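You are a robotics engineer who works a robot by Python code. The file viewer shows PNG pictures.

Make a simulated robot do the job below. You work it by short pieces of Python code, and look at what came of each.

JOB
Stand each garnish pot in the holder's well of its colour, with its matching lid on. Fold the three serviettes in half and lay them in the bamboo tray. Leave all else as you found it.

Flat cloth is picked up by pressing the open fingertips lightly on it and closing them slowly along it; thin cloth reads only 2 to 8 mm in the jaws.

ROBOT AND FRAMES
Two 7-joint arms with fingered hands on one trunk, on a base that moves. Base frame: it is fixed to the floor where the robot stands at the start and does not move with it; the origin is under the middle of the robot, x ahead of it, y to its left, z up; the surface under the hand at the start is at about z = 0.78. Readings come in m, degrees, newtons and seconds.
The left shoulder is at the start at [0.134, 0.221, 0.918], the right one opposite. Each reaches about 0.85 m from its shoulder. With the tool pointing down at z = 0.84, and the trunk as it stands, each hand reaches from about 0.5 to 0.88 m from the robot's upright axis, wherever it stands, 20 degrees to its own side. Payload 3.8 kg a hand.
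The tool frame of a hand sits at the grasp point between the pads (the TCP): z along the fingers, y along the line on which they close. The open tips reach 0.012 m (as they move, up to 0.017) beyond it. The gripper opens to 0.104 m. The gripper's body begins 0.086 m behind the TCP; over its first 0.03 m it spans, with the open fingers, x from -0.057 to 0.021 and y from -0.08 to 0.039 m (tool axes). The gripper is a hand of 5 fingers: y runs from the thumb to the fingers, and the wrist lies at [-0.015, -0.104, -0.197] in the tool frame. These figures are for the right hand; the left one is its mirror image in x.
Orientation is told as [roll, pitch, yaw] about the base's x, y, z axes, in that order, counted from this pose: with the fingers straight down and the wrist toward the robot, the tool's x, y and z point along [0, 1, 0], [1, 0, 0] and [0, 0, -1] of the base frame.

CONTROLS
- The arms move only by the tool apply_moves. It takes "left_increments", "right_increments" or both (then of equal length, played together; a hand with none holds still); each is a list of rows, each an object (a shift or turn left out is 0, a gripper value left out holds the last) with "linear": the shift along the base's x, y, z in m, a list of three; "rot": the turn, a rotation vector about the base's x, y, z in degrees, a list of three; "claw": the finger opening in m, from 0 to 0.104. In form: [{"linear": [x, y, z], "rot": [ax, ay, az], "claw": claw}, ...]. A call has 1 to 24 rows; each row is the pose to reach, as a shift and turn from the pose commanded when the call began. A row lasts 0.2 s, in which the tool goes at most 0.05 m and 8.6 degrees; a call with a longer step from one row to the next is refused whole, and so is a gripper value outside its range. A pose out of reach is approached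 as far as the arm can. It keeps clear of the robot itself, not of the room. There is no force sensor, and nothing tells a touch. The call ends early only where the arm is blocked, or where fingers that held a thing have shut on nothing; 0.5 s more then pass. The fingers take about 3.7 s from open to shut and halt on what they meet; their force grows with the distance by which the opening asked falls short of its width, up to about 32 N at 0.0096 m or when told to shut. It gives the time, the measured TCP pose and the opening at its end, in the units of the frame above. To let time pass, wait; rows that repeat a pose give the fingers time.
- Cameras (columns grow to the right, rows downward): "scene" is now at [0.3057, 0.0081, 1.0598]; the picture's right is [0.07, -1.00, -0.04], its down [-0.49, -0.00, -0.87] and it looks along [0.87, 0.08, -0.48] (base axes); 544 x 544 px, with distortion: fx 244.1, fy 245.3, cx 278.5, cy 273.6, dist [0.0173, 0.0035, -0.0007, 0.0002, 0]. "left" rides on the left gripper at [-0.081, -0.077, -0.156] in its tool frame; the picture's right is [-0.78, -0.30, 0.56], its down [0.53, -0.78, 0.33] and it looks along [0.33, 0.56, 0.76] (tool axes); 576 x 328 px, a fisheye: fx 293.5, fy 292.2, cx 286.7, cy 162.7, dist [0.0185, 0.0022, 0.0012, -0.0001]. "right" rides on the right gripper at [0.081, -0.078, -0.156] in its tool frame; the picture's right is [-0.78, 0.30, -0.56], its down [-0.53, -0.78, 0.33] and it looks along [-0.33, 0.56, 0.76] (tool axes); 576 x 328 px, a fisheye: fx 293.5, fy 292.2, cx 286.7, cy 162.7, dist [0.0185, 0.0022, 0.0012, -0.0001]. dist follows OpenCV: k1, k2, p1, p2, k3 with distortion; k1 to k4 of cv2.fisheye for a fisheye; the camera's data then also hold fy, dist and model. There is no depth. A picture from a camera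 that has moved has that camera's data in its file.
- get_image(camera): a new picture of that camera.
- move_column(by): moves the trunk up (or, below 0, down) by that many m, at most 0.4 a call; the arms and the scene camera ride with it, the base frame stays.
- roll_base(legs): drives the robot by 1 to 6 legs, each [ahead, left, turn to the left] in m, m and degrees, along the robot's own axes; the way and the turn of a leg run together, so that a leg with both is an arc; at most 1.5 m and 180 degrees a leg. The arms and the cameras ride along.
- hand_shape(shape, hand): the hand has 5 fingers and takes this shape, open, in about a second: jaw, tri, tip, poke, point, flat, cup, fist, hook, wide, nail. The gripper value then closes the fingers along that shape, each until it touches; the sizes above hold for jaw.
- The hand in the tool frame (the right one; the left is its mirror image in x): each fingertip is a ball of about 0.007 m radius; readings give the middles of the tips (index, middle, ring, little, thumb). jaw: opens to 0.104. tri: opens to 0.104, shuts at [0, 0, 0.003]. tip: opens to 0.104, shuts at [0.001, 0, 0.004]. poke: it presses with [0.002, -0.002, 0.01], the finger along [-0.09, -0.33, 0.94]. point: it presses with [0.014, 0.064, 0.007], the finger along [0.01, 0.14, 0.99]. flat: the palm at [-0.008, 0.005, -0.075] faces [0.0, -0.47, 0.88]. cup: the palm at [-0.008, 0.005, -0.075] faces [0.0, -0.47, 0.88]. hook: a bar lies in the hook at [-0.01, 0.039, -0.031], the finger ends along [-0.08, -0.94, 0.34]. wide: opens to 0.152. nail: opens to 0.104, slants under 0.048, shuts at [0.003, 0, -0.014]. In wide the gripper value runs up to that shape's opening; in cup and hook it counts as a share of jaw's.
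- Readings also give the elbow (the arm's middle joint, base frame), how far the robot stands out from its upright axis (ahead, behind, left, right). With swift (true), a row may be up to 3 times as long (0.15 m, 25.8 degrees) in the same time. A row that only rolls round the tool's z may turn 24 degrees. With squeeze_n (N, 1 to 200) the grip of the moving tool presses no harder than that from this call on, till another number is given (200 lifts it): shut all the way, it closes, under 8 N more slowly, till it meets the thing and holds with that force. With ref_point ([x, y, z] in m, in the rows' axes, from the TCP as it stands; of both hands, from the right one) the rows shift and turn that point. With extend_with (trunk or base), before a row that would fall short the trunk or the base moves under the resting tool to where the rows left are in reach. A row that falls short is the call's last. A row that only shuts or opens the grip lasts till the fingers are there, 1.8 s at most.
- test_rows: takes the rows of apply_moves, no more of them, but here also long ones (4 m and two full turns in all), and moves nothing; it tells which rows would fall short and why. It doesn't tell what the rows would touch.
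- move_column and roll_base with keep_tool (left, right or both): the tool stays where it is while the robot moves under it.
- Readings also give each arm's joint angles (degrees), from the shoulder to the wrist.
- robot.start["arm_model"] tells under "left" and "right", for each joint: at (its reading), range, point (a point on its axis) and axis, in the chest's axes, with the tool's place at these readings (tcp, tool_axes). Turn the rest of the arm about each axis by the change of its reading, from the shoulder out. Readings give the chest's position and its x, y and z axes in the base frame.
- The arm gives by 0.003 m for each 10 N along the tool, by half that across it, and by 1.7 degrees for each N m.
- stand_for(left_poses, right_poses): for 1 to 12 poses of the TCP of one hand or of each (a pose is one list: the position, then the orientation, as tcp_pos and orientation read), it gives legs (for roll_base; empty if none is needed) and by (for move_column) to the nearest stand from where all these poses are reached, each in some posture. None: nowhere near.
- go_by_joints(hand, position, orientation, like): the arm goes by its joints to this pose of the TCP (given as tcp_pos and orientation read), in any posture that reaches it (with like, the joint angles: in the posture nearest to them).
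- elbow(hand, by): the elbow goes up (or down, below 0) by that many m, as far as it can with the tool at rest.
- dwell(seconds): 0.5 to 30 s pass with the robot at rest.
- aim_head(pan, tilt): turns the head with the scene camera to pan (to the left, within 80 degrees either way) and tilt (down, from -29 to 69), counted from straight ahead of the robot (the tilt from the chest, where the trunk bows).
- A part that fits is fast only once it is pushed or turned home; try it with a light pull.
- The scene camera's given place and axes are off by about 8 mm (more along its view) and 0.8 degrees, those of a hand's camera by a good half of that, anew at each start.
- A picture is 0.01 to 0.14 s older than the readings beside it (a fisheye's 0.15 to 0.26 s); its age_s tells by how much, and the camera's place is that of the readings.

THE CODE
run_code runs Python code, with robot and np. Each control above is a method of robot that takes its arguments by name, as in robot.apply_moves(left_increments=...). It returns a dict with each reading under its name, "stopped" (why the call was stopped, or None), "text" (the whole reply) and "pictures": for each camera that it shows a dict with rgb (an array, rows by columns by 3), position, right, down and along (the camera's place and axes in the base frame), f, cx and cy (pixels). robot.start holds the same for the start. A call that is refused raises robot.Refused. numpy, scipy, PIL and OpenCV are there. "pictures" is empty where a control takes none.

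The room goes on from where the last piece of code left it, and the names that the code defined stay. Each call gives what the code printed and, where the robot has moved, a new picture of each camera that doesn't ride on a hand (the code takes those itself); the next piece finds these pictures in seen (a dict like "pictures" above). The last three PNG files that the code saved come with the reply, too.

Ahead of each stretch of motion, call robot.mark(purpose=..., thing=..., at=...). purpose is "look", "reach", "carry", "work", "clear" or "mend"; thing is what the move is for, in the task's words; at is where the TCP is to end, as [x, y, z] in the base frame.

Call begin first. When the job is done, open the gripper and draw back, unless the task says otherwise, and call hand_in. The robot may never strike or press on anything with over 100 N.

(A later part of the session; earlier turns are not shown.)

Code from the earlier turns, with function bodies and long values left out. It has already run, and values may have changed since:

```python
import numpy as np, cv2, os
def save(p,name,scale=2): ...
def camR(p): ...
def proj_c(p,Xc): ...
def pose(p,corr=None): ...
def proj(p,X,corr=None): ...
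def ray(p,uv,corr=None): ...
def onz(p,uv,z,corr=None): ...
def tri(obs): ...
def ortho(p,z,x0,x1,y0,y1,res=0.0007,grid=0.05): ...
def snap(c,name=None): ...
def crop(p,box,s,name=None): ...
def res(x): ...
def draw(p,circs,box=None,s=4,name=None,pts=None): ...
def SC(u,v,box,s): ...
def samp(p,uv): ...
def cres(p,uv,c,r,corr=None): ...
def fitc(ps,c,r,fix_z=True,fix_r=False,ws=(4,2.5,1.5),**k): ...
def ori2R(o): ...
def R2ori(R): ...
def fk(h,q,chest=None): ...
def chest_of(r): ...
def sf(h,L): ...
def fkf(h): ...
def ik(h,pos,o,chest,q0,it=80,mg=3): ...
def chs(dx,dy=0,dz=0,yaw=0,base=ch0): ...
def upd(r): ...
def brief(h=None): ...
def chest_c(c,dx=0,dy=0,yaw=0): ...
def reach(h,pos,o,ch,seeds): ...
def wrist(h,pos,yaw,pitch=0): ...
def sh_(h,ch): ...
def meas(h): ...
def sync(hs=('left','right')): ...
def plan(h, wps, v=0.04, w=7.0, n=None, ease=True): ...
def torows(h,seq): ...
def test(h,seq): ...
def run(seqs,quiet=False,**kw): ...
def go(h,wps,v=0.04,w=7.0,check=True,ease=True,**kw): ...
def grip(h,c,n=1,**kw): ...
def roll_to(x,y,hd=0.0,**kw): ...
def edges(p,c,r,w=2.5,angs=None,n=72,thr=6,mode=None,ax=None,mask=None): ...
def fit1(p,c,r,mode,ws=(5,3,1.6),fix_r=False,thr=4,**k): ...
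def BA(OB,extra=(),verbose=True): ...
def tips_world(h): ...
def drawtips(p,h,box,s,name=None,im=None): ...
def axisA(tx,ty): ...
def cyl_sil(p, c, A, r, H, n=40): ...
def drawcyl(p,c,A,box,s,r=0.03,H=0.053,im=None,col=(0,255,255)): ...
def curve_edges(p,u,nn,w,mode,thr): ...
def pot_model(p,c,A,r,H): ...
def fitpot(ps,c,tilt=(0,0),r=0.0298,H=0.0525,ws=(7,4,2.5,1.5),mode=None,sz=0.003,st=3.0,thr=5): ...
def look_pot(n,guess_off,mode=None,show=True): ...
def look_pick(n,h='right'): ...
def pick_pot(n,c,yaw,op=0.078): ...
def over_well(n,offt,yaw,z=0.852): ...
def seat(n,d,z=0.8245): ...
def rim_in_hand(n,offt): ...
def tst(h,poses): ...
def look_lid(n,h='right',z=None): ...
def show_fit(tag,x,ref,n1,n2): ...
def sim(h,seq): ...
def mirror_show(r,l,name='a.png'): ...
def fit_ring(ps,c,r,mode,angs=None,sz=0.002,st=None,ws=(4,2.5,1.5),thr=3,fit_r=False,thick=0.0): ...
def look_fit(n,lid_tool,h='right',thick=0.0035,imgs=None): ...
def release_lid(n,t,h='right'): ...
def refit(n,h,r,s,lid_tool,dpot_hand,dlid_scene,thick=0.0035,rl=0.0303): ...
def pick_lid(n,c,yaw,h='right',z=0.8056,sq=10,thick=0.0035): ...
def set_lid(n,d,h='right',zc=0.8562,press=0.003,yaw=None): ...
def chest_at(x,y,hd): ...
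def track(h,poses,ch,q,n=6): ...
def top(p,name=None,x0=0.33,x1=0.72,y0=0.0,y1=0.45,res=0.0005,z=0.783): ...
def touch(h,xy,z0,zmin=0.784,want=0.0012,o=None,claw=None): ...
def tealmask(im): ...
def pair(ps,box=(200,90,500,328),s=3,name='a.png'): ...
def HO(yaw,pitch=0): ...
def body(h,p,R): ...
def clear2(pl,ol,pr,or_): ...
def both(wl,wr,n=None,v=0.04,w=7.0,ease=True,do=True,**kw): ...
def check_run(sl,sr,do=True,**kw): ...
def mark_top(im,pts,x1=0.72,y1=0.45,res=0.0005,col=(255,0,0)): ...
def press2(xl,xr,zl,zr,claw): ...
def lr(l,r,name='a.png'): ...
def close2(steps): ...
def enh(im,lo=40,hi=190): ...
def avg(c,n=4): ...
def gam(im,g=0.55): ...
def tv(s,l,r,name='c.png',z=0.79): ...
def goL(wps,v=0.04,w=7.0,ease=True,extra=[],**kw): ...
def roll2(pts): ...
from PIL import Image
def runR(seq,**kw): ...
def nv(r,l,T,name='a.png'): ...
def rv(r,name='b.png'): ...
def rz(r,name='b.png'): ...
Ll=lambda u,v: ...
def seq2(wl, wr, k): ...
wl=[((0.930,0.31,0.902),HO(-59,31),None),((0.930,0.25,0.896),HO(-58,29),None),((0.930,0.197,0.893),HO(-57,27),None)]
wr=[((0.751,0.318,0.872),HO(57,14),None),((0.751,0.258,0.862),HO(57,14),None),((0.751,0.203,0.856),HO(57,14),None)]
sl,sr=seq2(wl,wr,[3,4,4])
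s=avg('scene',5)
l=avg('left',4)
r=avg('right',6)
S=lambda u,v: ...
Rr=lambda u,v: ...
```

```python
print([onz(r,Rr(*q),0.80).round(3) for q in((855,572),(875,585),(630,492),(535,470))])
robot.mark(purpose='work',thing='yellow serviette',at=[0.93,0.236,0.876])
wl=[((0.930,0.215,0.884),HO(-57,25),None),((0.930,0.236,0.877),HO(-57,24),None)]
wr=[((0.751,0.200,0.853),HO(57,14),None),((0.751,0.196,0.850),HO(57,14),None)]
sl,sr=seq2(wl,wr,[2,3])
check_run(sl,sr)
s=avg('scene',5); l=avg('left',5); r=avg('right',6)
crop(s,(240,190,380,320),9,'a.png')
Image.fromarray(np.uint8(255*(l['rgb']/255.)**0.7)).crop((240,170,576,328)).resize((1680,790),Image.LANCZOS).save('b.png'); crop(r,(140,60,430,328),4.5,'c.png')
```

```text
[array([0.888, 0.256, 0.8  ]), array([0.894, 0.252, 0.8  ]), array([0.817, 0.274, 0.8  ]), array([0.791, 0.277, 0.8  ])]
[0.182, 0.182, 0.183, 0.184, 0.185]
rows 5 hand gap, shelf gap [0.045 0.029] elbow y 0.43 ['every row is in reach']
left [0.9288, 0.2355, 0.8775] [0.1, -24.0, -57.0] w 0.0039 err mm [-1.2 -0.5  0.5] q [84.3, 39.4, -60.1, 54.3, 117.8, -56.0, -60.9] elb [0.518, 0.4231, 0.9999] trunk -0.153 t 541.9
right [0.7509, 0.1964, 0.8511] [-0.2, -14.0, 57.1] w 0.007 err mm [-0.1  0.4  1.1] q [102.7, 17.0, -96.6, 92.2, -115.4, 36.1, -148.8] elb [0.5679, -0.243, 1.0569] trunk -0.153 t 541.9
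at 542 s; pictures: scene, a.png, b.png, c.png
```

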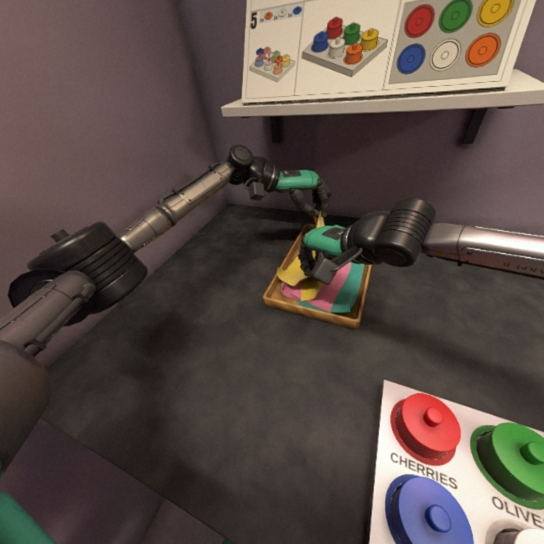

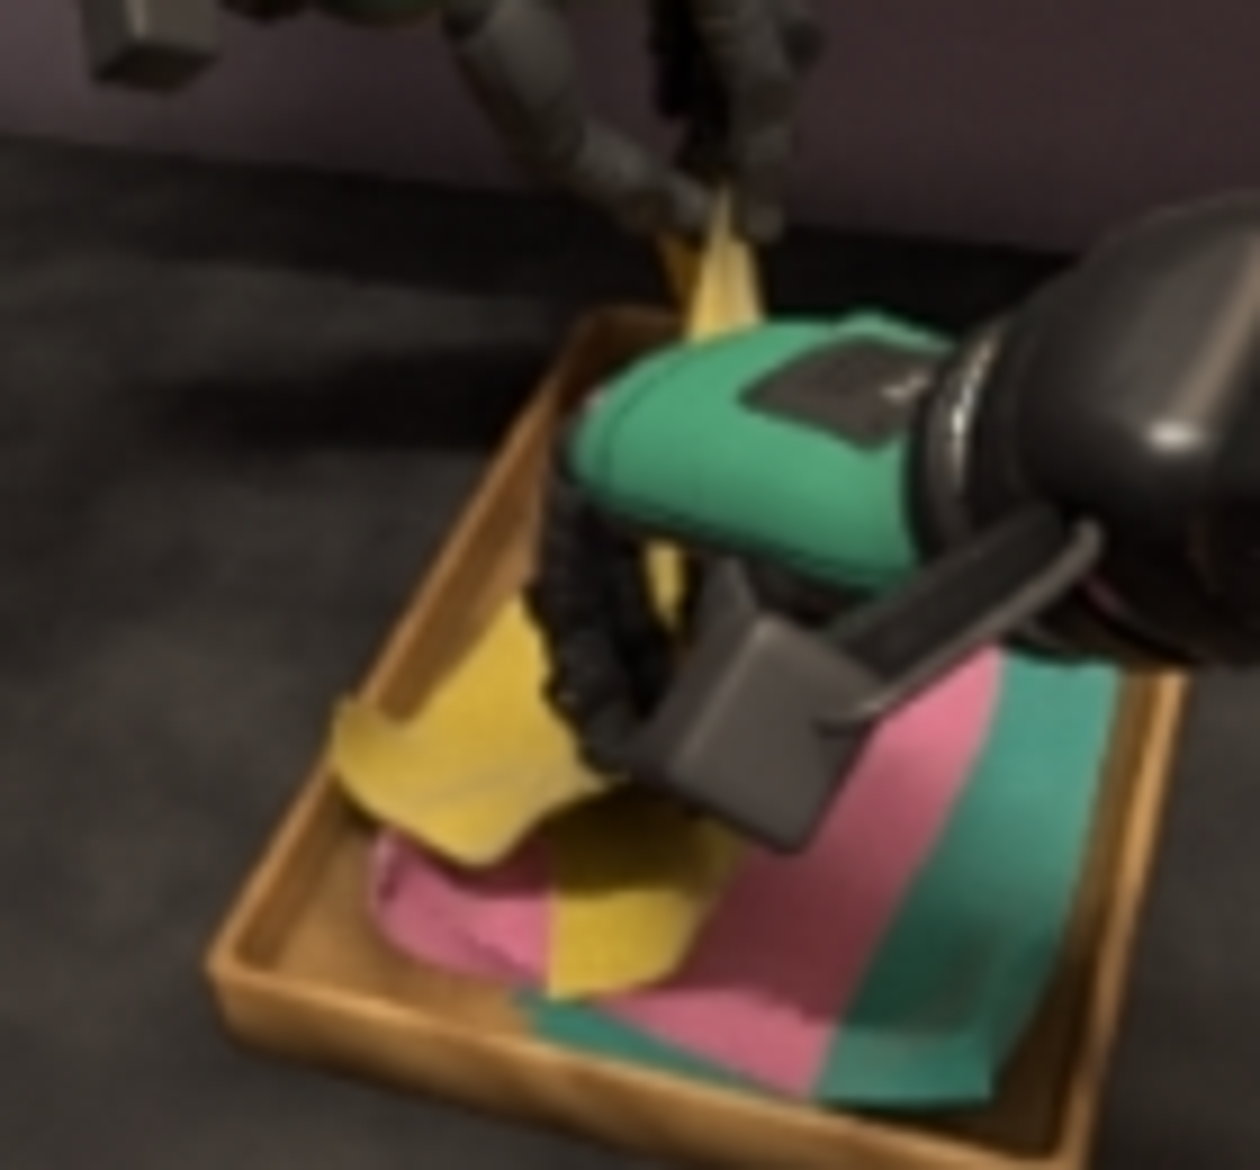

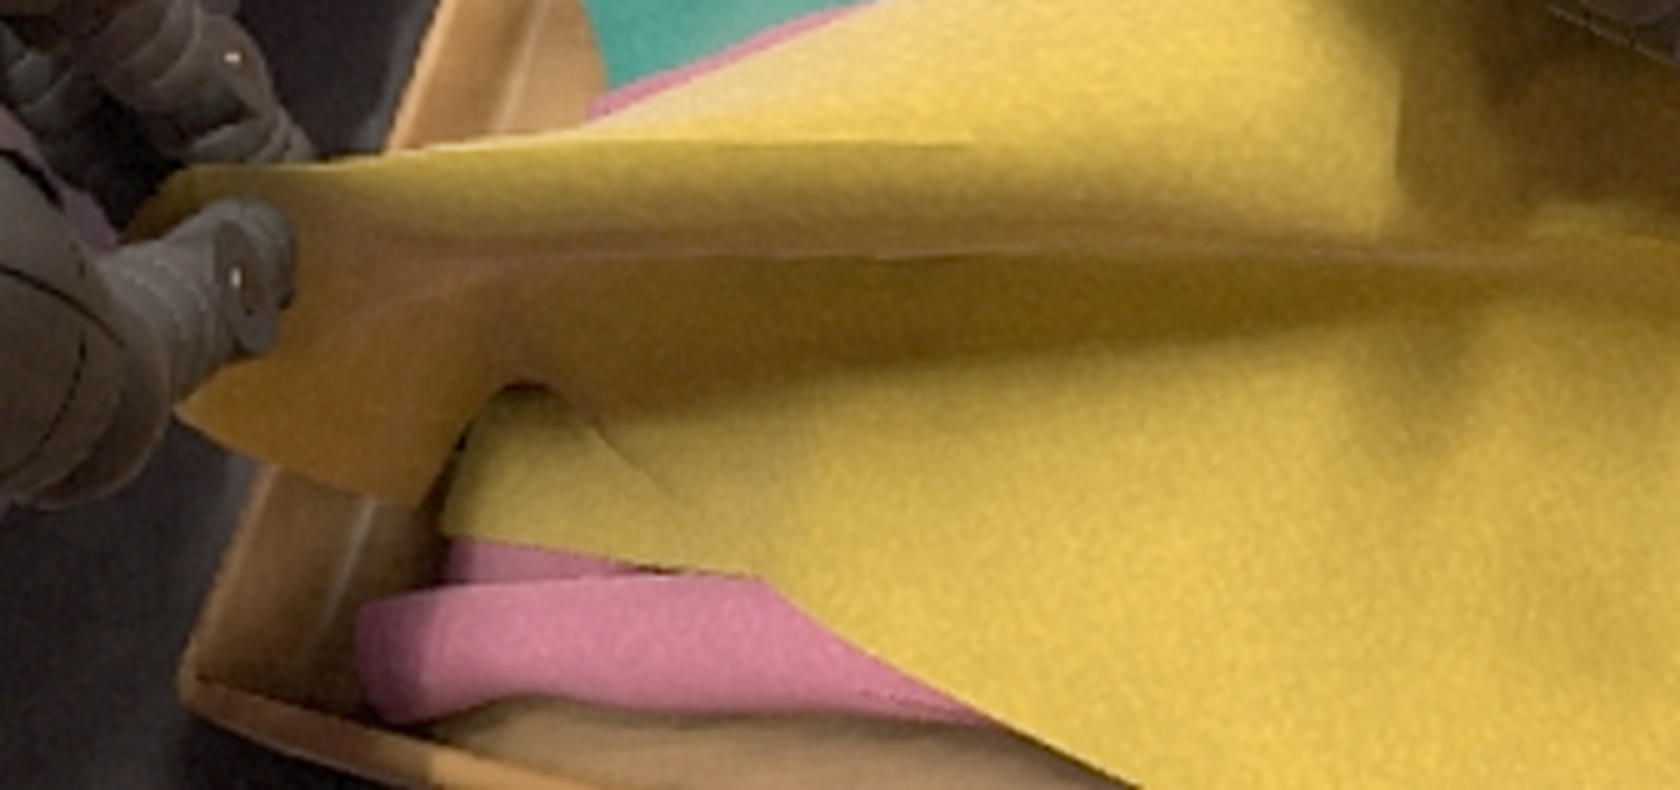

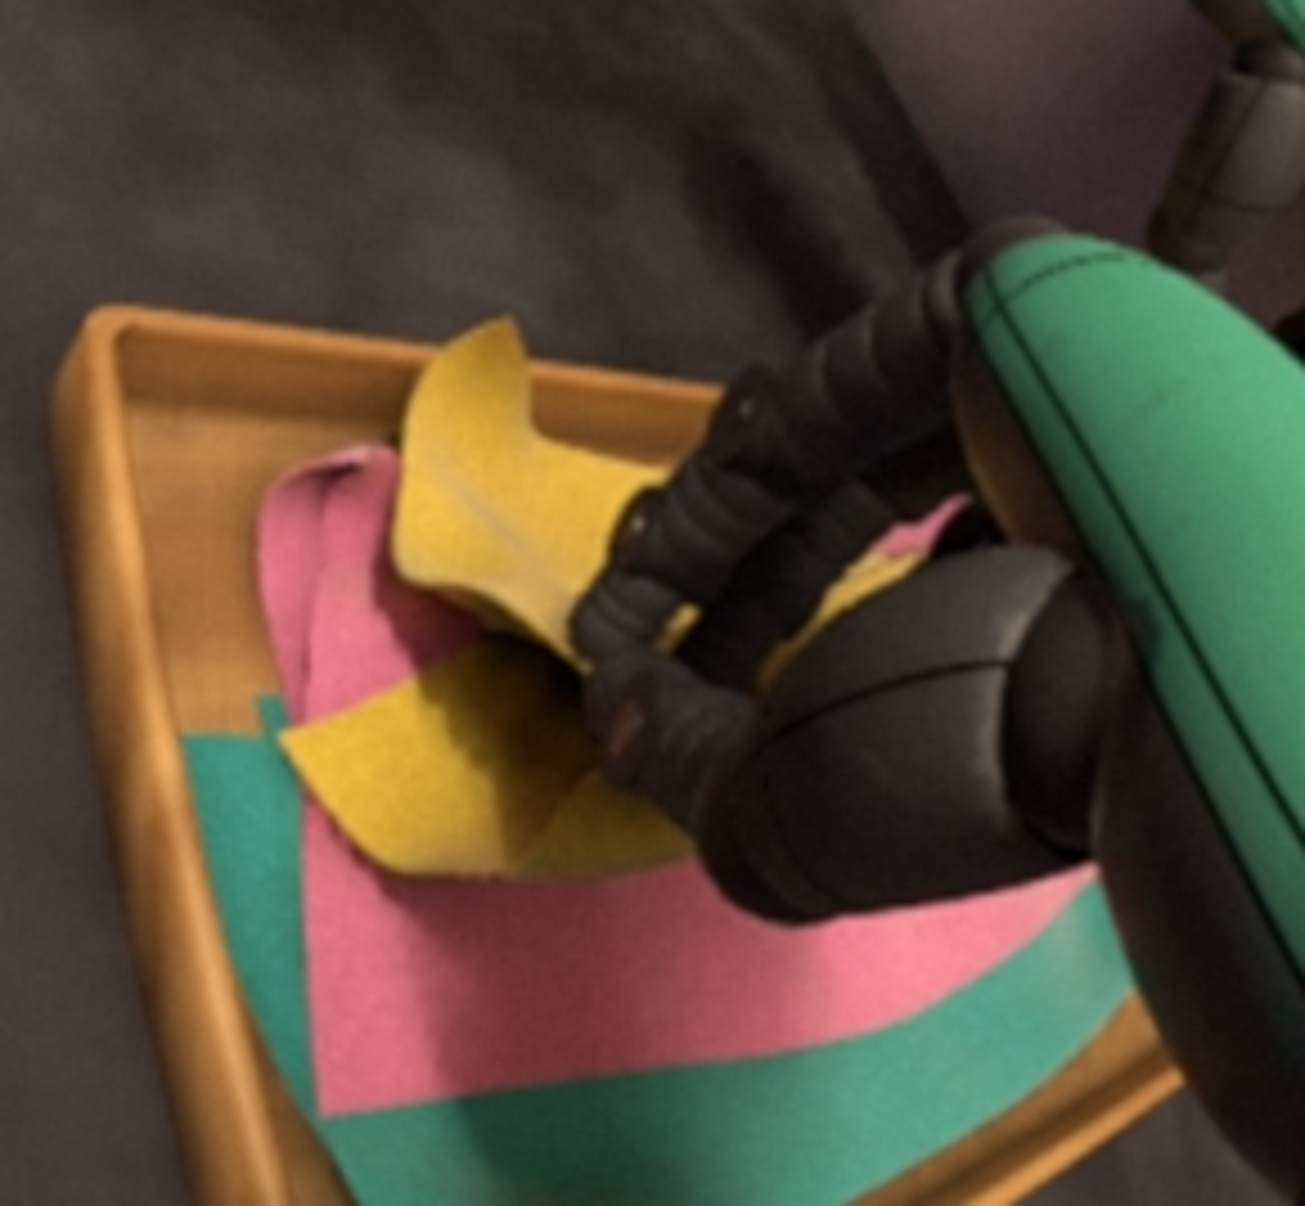

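```python
L5=lambda u,v:np.array([240+u/5,170+v/5])
print('FL',tri([(s,S(655,232)),(l,L5(175,408))]))
for n,q,zs in(('FL',(175,408),(0.83,0.84,0.85,0.86)),('kink',(415,505),(0.80,0.81,0.82,0.83)),('arch',(520,382),(0.80,0.81,0.82,0.83)),('FR',(445,537),(0.79,0.795)),('e1',(670,490),(0.795,0.80)),('e2',(750,575),(0.795,0.80)),('e3',(1140,790),(0.795,0.80)),('pink fold end',(390,720),(0.79,0.80))):
    print(n,[onz(l,L5(*q),z).round(3).tolist() for z in zs])
print(l['position'])
Image.fromarray(ortho(l,0.793,0.72,1.02,0.10,0.32,0.0003)).save('a.png')
```

```text
FL (array([0.9383, 0.2575, 0.8666]), [[0.3, -0.8], [2.6, 2.0]])
FL [[0.988, 0.242, 0.83], [0.975, 0.246, 0.84], [0.963, 0.25, 0.85], [0.95, 0.254, 0.86]]
kink [[0.954, 0.243, 0.8], [0.945, 0.246, 0.81], [0.936, 0.249, 0.82], [0.928, 0.253, 0.83]]
arch [[0.941, 0.218, 0.8], [0.933, 0.223, 0.81], [0.925, 0.227, 0.82], [0.917, 0.232, 0.83]]
FR [[0.953, 0.245, 0.79], [0.949, 0.246, 0.795]]
e1 [[0.909, 0.233, 0.795], [0.906, 0.235, 0.8]]
e2 [[0.891, 0.246, 0.795], [0.888, 0.247, 0.8]]
e3 [[0.828, 0.269, 0.795], [0.827, 0.27, 0.8]]
pink fold end [[0.95, 0.279, 0.79], [0.942, 0.28, 0.8]]
[0.7879 0.3041 0.987 ]
at 542 s; pictures: a.png
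```

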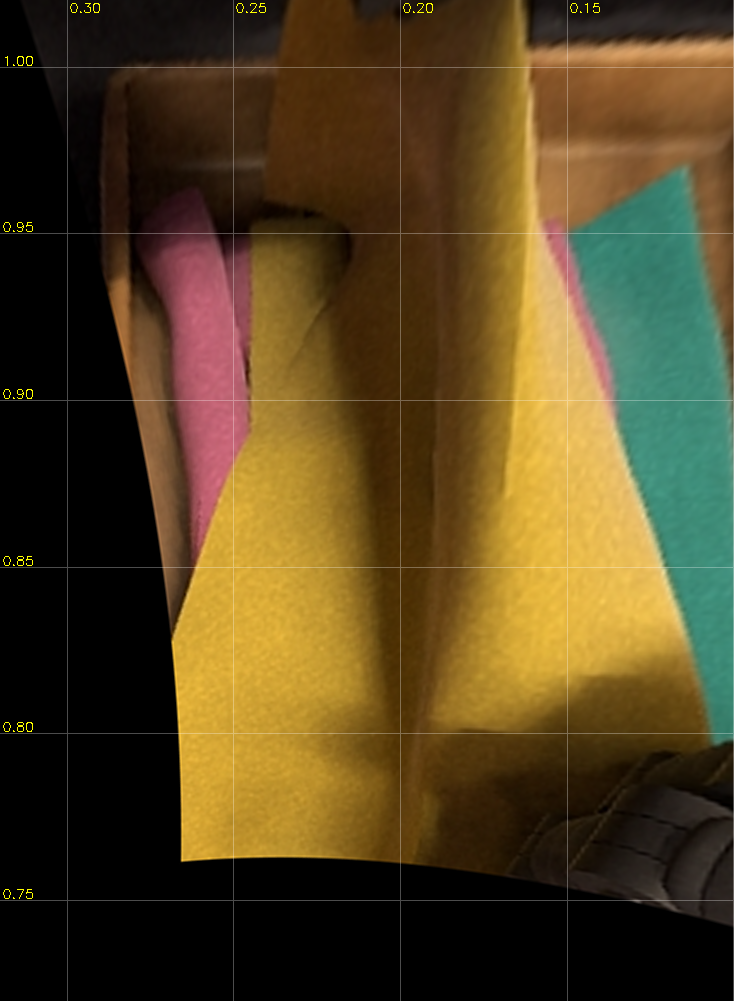

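```python
robot.mark(purpose='work',thing='yellow serviette',at=[0.928,0.205,0.835])
wl=[((0.930,0.234,0.862),HO(-57,21),None),((0.929,0.222,0.846),HO(-57,18),None),((0.928,0.205,0.834),HO(-57,16),None)]
wr=[((0.750,0.187,0.845),HO(57,13),None),((0.749,0.172,0.837),HO(57,12),None),((0.747,0.154,0.829),HO(57,11),None)]
sl,sr=seq2(wl,wr,[2,2,2])
check_run(sl,sr)
s=avg('scene',5); l=avg('left',5); r=avg('right',6)
Image.fromarray(np.hstack([ortho(l,0.793,0.68,1.0,0.08,0.32,0.00035),ortho(r,0.793,0.68,1.0,0.08,0.32,0.00035)])).save('a.png')
Image.fromarray(np.uint8(255*(l['rgb']/255.)**0.7)).crop((240,170,576,328)).resize((1680,790),Image.LANCZOS).save('b.png'); crop(r,(140,60,430,328),4.5,'c.png')
```

```text
[0.186, 0.187, 0.187, 0.187, 0.187, 0.188]
rows 6 hand gap, shelf gap [0.066 0.032] elbow y 0.426 ['every row is in reach']
left [0.9272, 0.205, 0.8343] [0.3, -16.3, -57.1] w 0.0037 err mm [-0.8 -0.   0.3] q [84.9, 34.8, -65.0, 53.2, 110.4, -54.5, -55.2] elb [0.53, 0.4021, 0.9962] trunk -0.153 t 543.7
right [0.7468, 0.1542, 0.8297] [0.0, -11.2, 57.1] w 0.007 err mm [-0.2  0.2  0.7] q [102.2, 23.2, -98.3, 96.4, -112.9, 36.0, -152.4] elb [0.56, -0.274, 1.054] trunk -0.153 t 543.7
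at 544 s; pictures: scene, a.png, b.png, c.png
```

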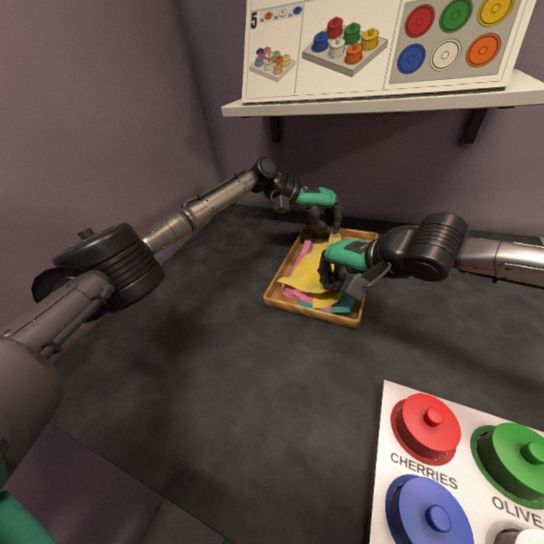

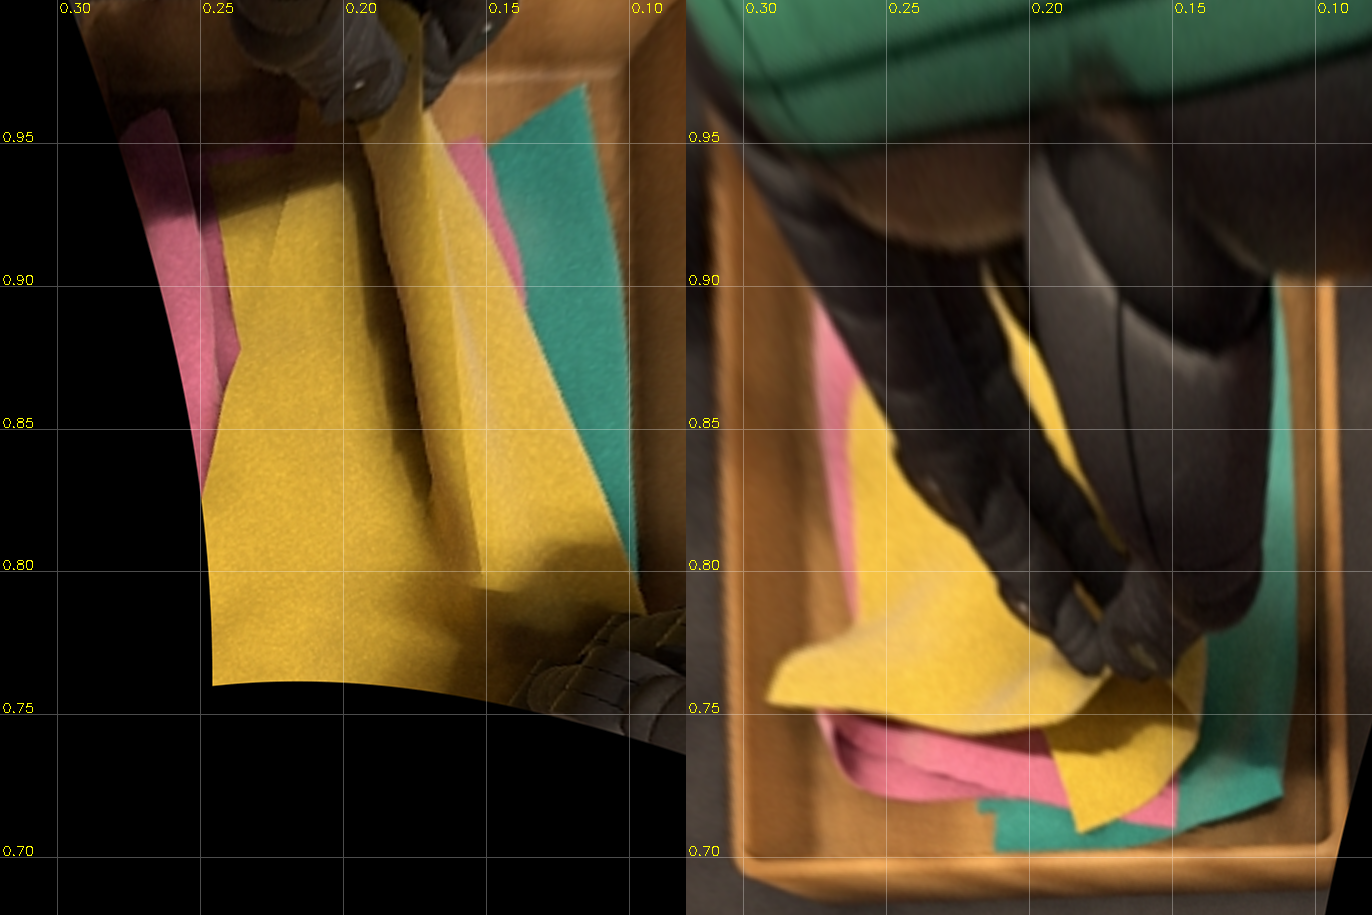

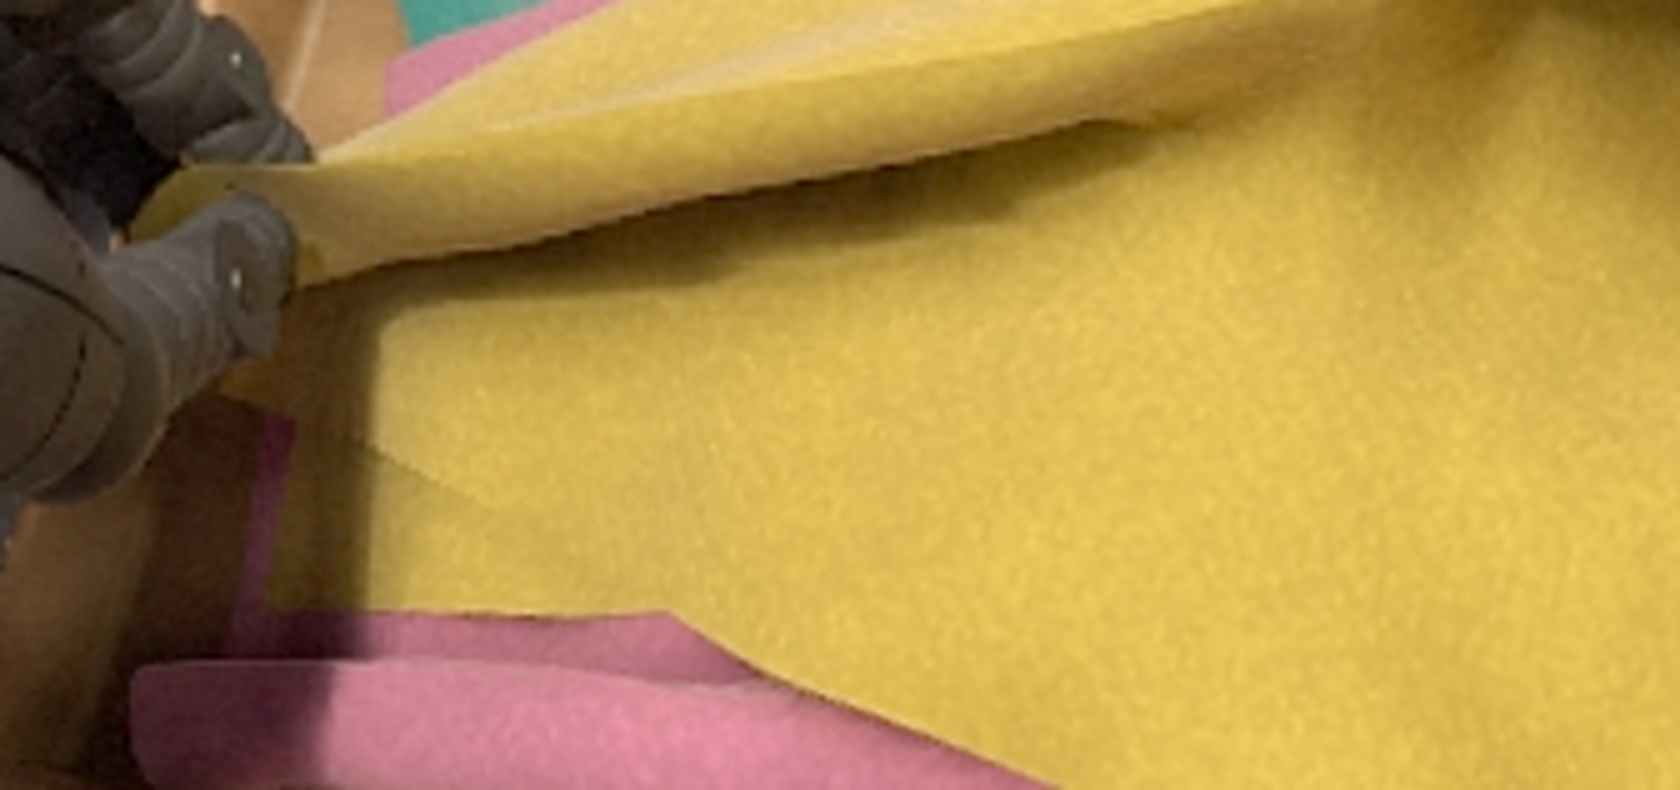

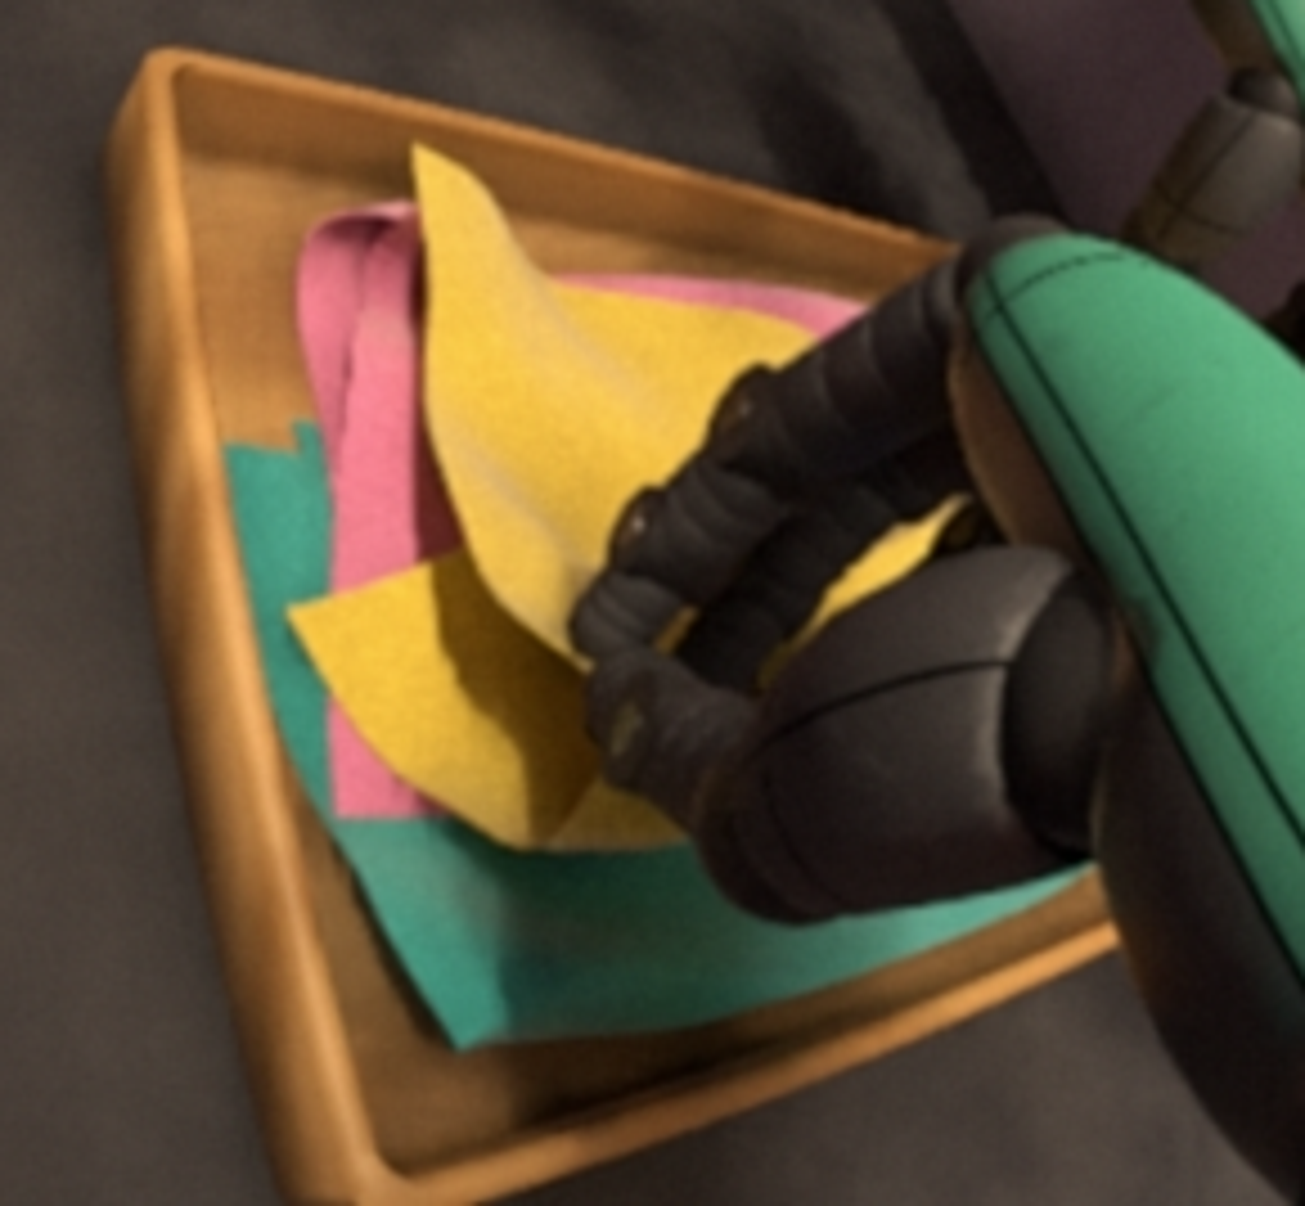

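```python
brief()
```

```text
left [0.9272, 0.205, 0.8343] [0.3, -16.3, -57.1] w 0.0037 jaw q [84.9, 34.8, -65.0, 53.2, 110.4, -54.5, -55.2] elb [0.53, 0.4021, 0.9962]
right [0.7468, 0.1542, 0.8297] [0.0, -11.2, 57.1] w 0.007 jaw q [102.2, 23.2, -98.3, 96.4, -112.9, 36.0, -152.4] elb [0.56, -0.274, 1.054]
base [0.2049, 0.0422, -0.5] chest [0.2439, 0.0376, 1.0754] pitch 13.8 trunk [-0.153, 0.303] out [0.78, 0.36, 0.44, 0.37] t 543.7 stopped None
at 544 s; pictures: none, as the robot has not moved
```

```python
s=avg('scene'); l=avg('left'); r=avg('right')
tv(s,l,r)
crop(s,(150,150,450,400),4,'a.png')
Image.fromarray(np.vstack([np.array(crop(l,(0,0,576,328),2)),np.array(crop(r,(0,0,576,328),2))])).save('b.png')
print(s['position'],l['position'],r['position'])
print(tips_world('left').round(3)); print(tips_world('right').round(3))
```

```text
[0.3978 0.0785 1.1967] [0.7945 0.2599 0.9606] [0.6204 0.1083 0.9684]
[[0.927 0.193 0.833]
 [0.941 0.204 0.834]
 [0.952 0.217 0.836]
 [0.963 0.226 0.848]
 [0.926 0.207 0.834]]
[[0.748 0.166 0.828]
 [0.761 0.157 0.828]
 [0.775 0.145 0.831]
 [0.786 0.137 0.843]
 [0.746 0.155 0.829]]
at 544 s; pictures: c.png, a.png, b.png
```

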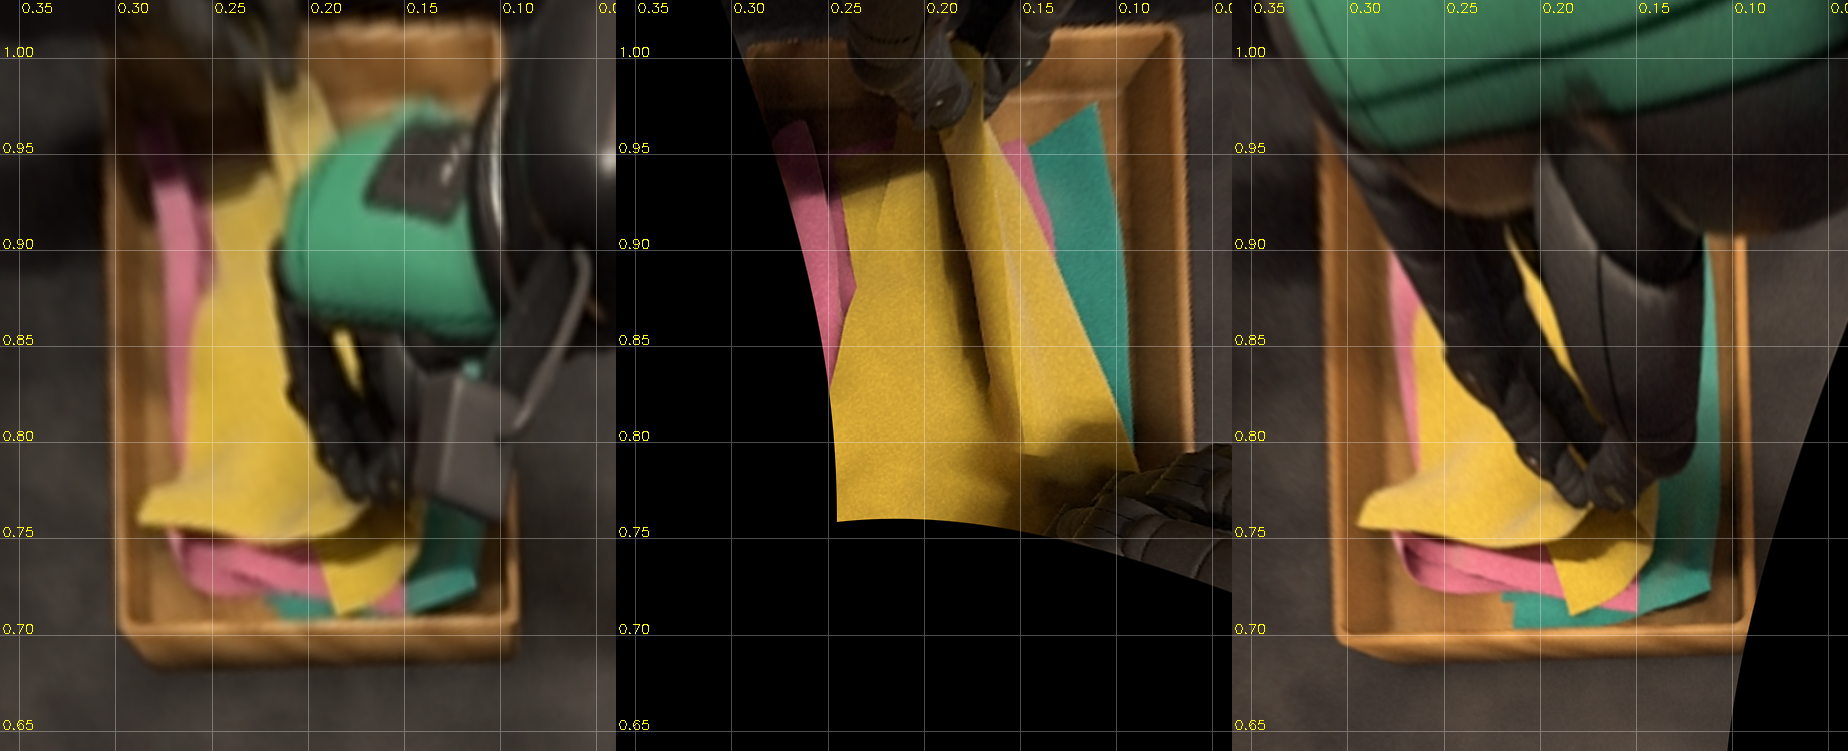

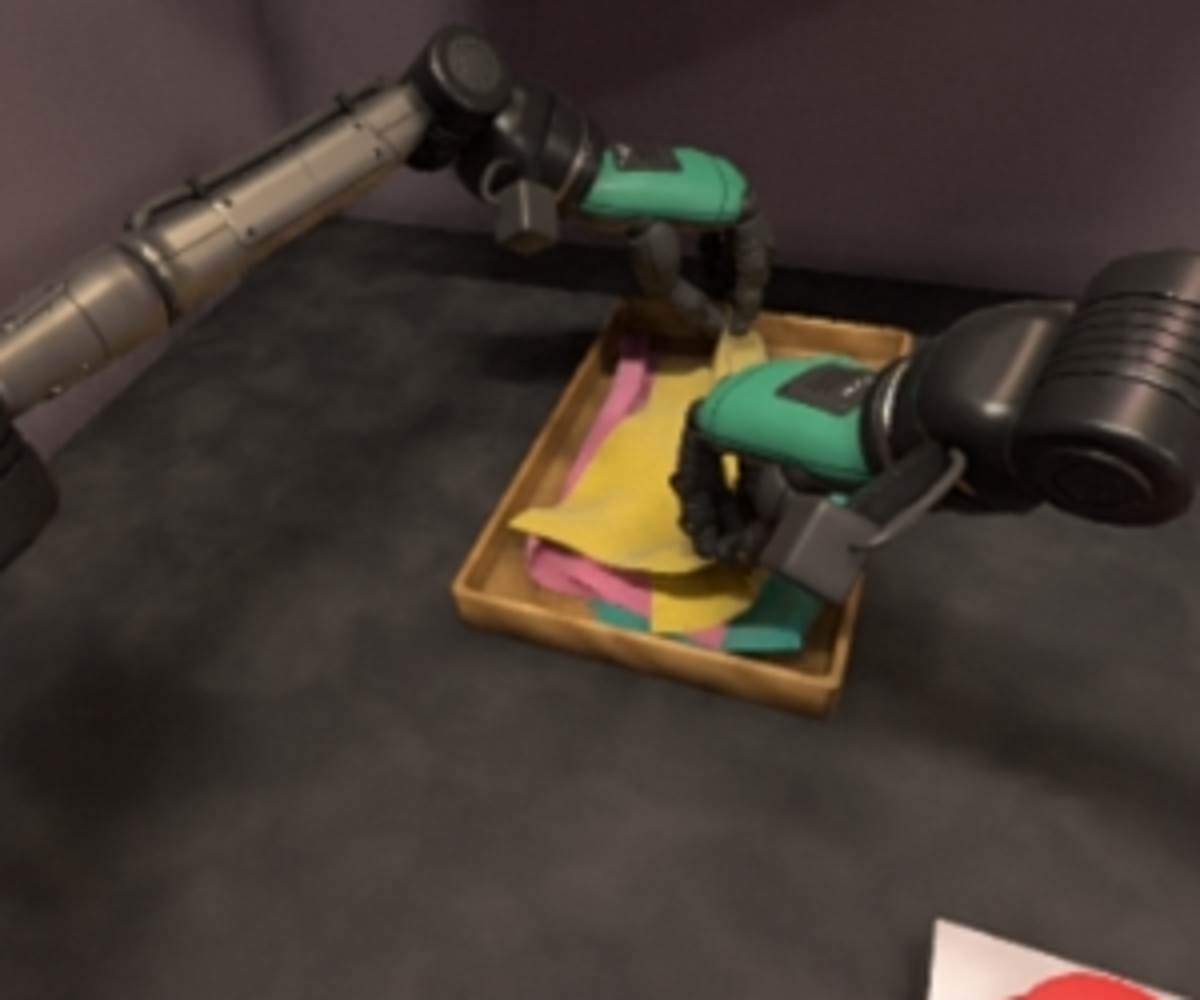

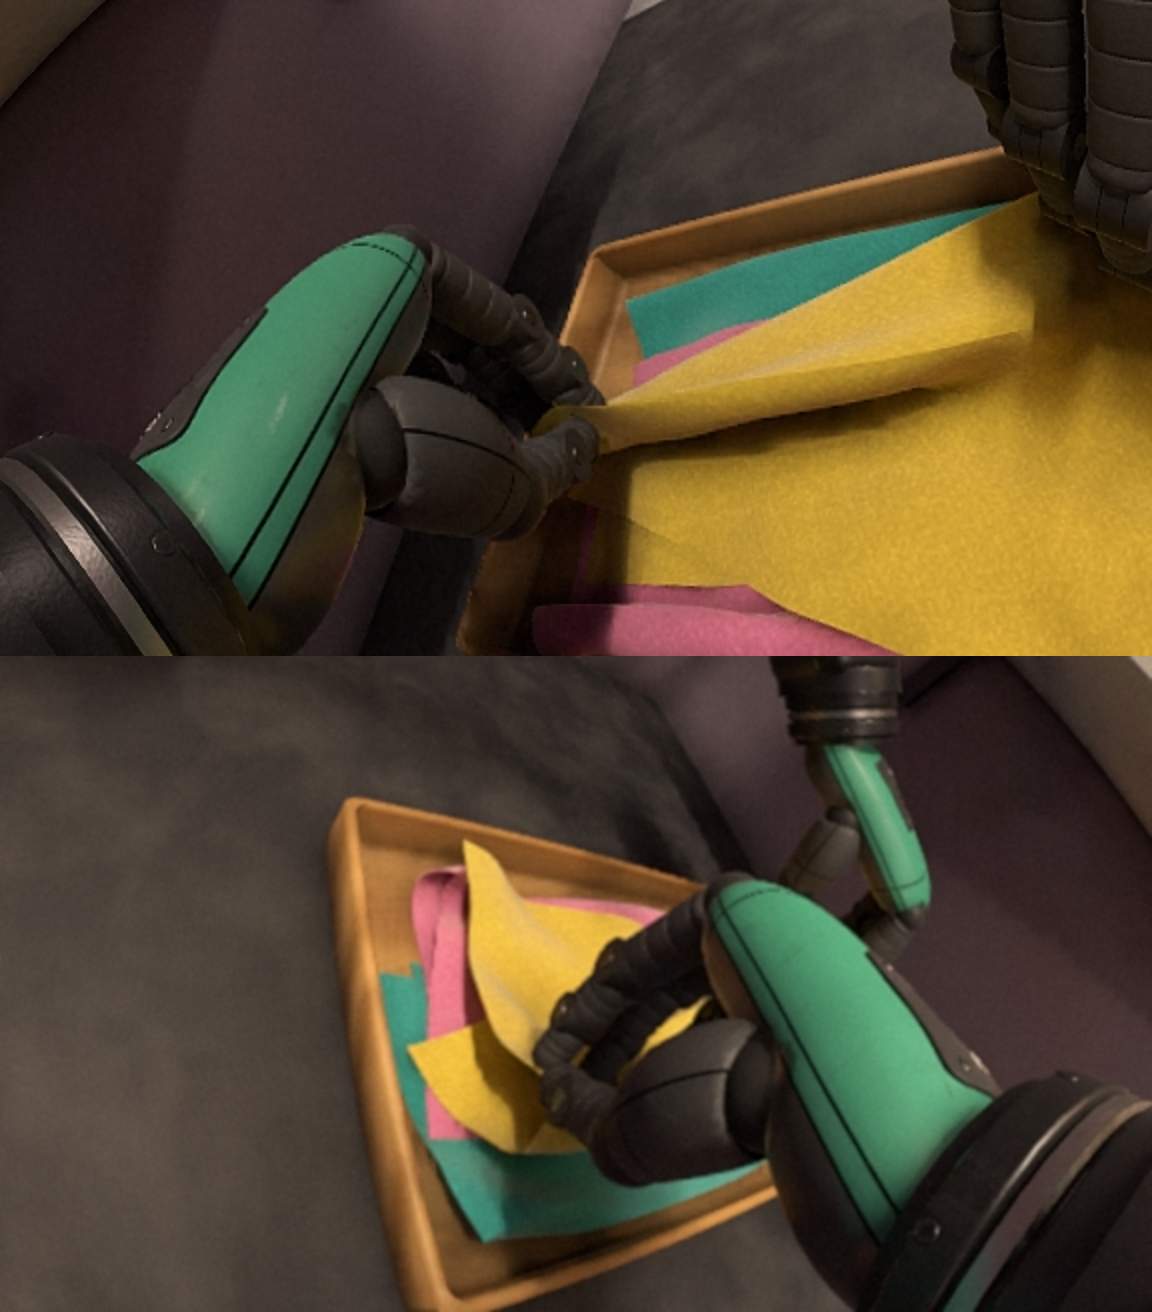

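```python
robot.mark(purpose='carry',thing='yellow serviette',at=[0.747,0.178,0.818])
both([((0.927,0.190,0.822),HO(-57,15))],[((0.747,0.178,0.818),HO(57,15))],n=4)
s=avg('scene'); l=avg('left'); r=avg('right')
tv(s,l,r)
Image.fromarray(np.vstack([np.array(crop(l,(0,0,576,328),2)),np.array(crop(r,(0,0,576,328),2))])).save('b.png')
```

```text
rows 4 hand gap, shelf gap [0.04  0.045] elbow y 0.405 ['every row is in reach']
left [0.9266, 0.1898, 0.8222] [0.1, -14.9, -57.1] w 0.0037 err mm [-0.4 -0.2  0.2] q [85.8, 33.6, -68.4, 53.3, 110.5, -52.7, -53.6] elb [0.5341, 0.3951, 0.9959] trunk -0.153 t 545.2
right [0.7463, 0.1783, 0.8185] [0.1, -14.9, 57.2] w 0.007 err mm [-0.7  0.3  0.5] q [98.9, 20.7, -97.8, 95.0, -121.1, 33.0, -147.1] elb [0.563, -0.2621, 1.037] trunk -0.153 t 545.2
at 545 s; pictures: scene, c.png, b.png
```

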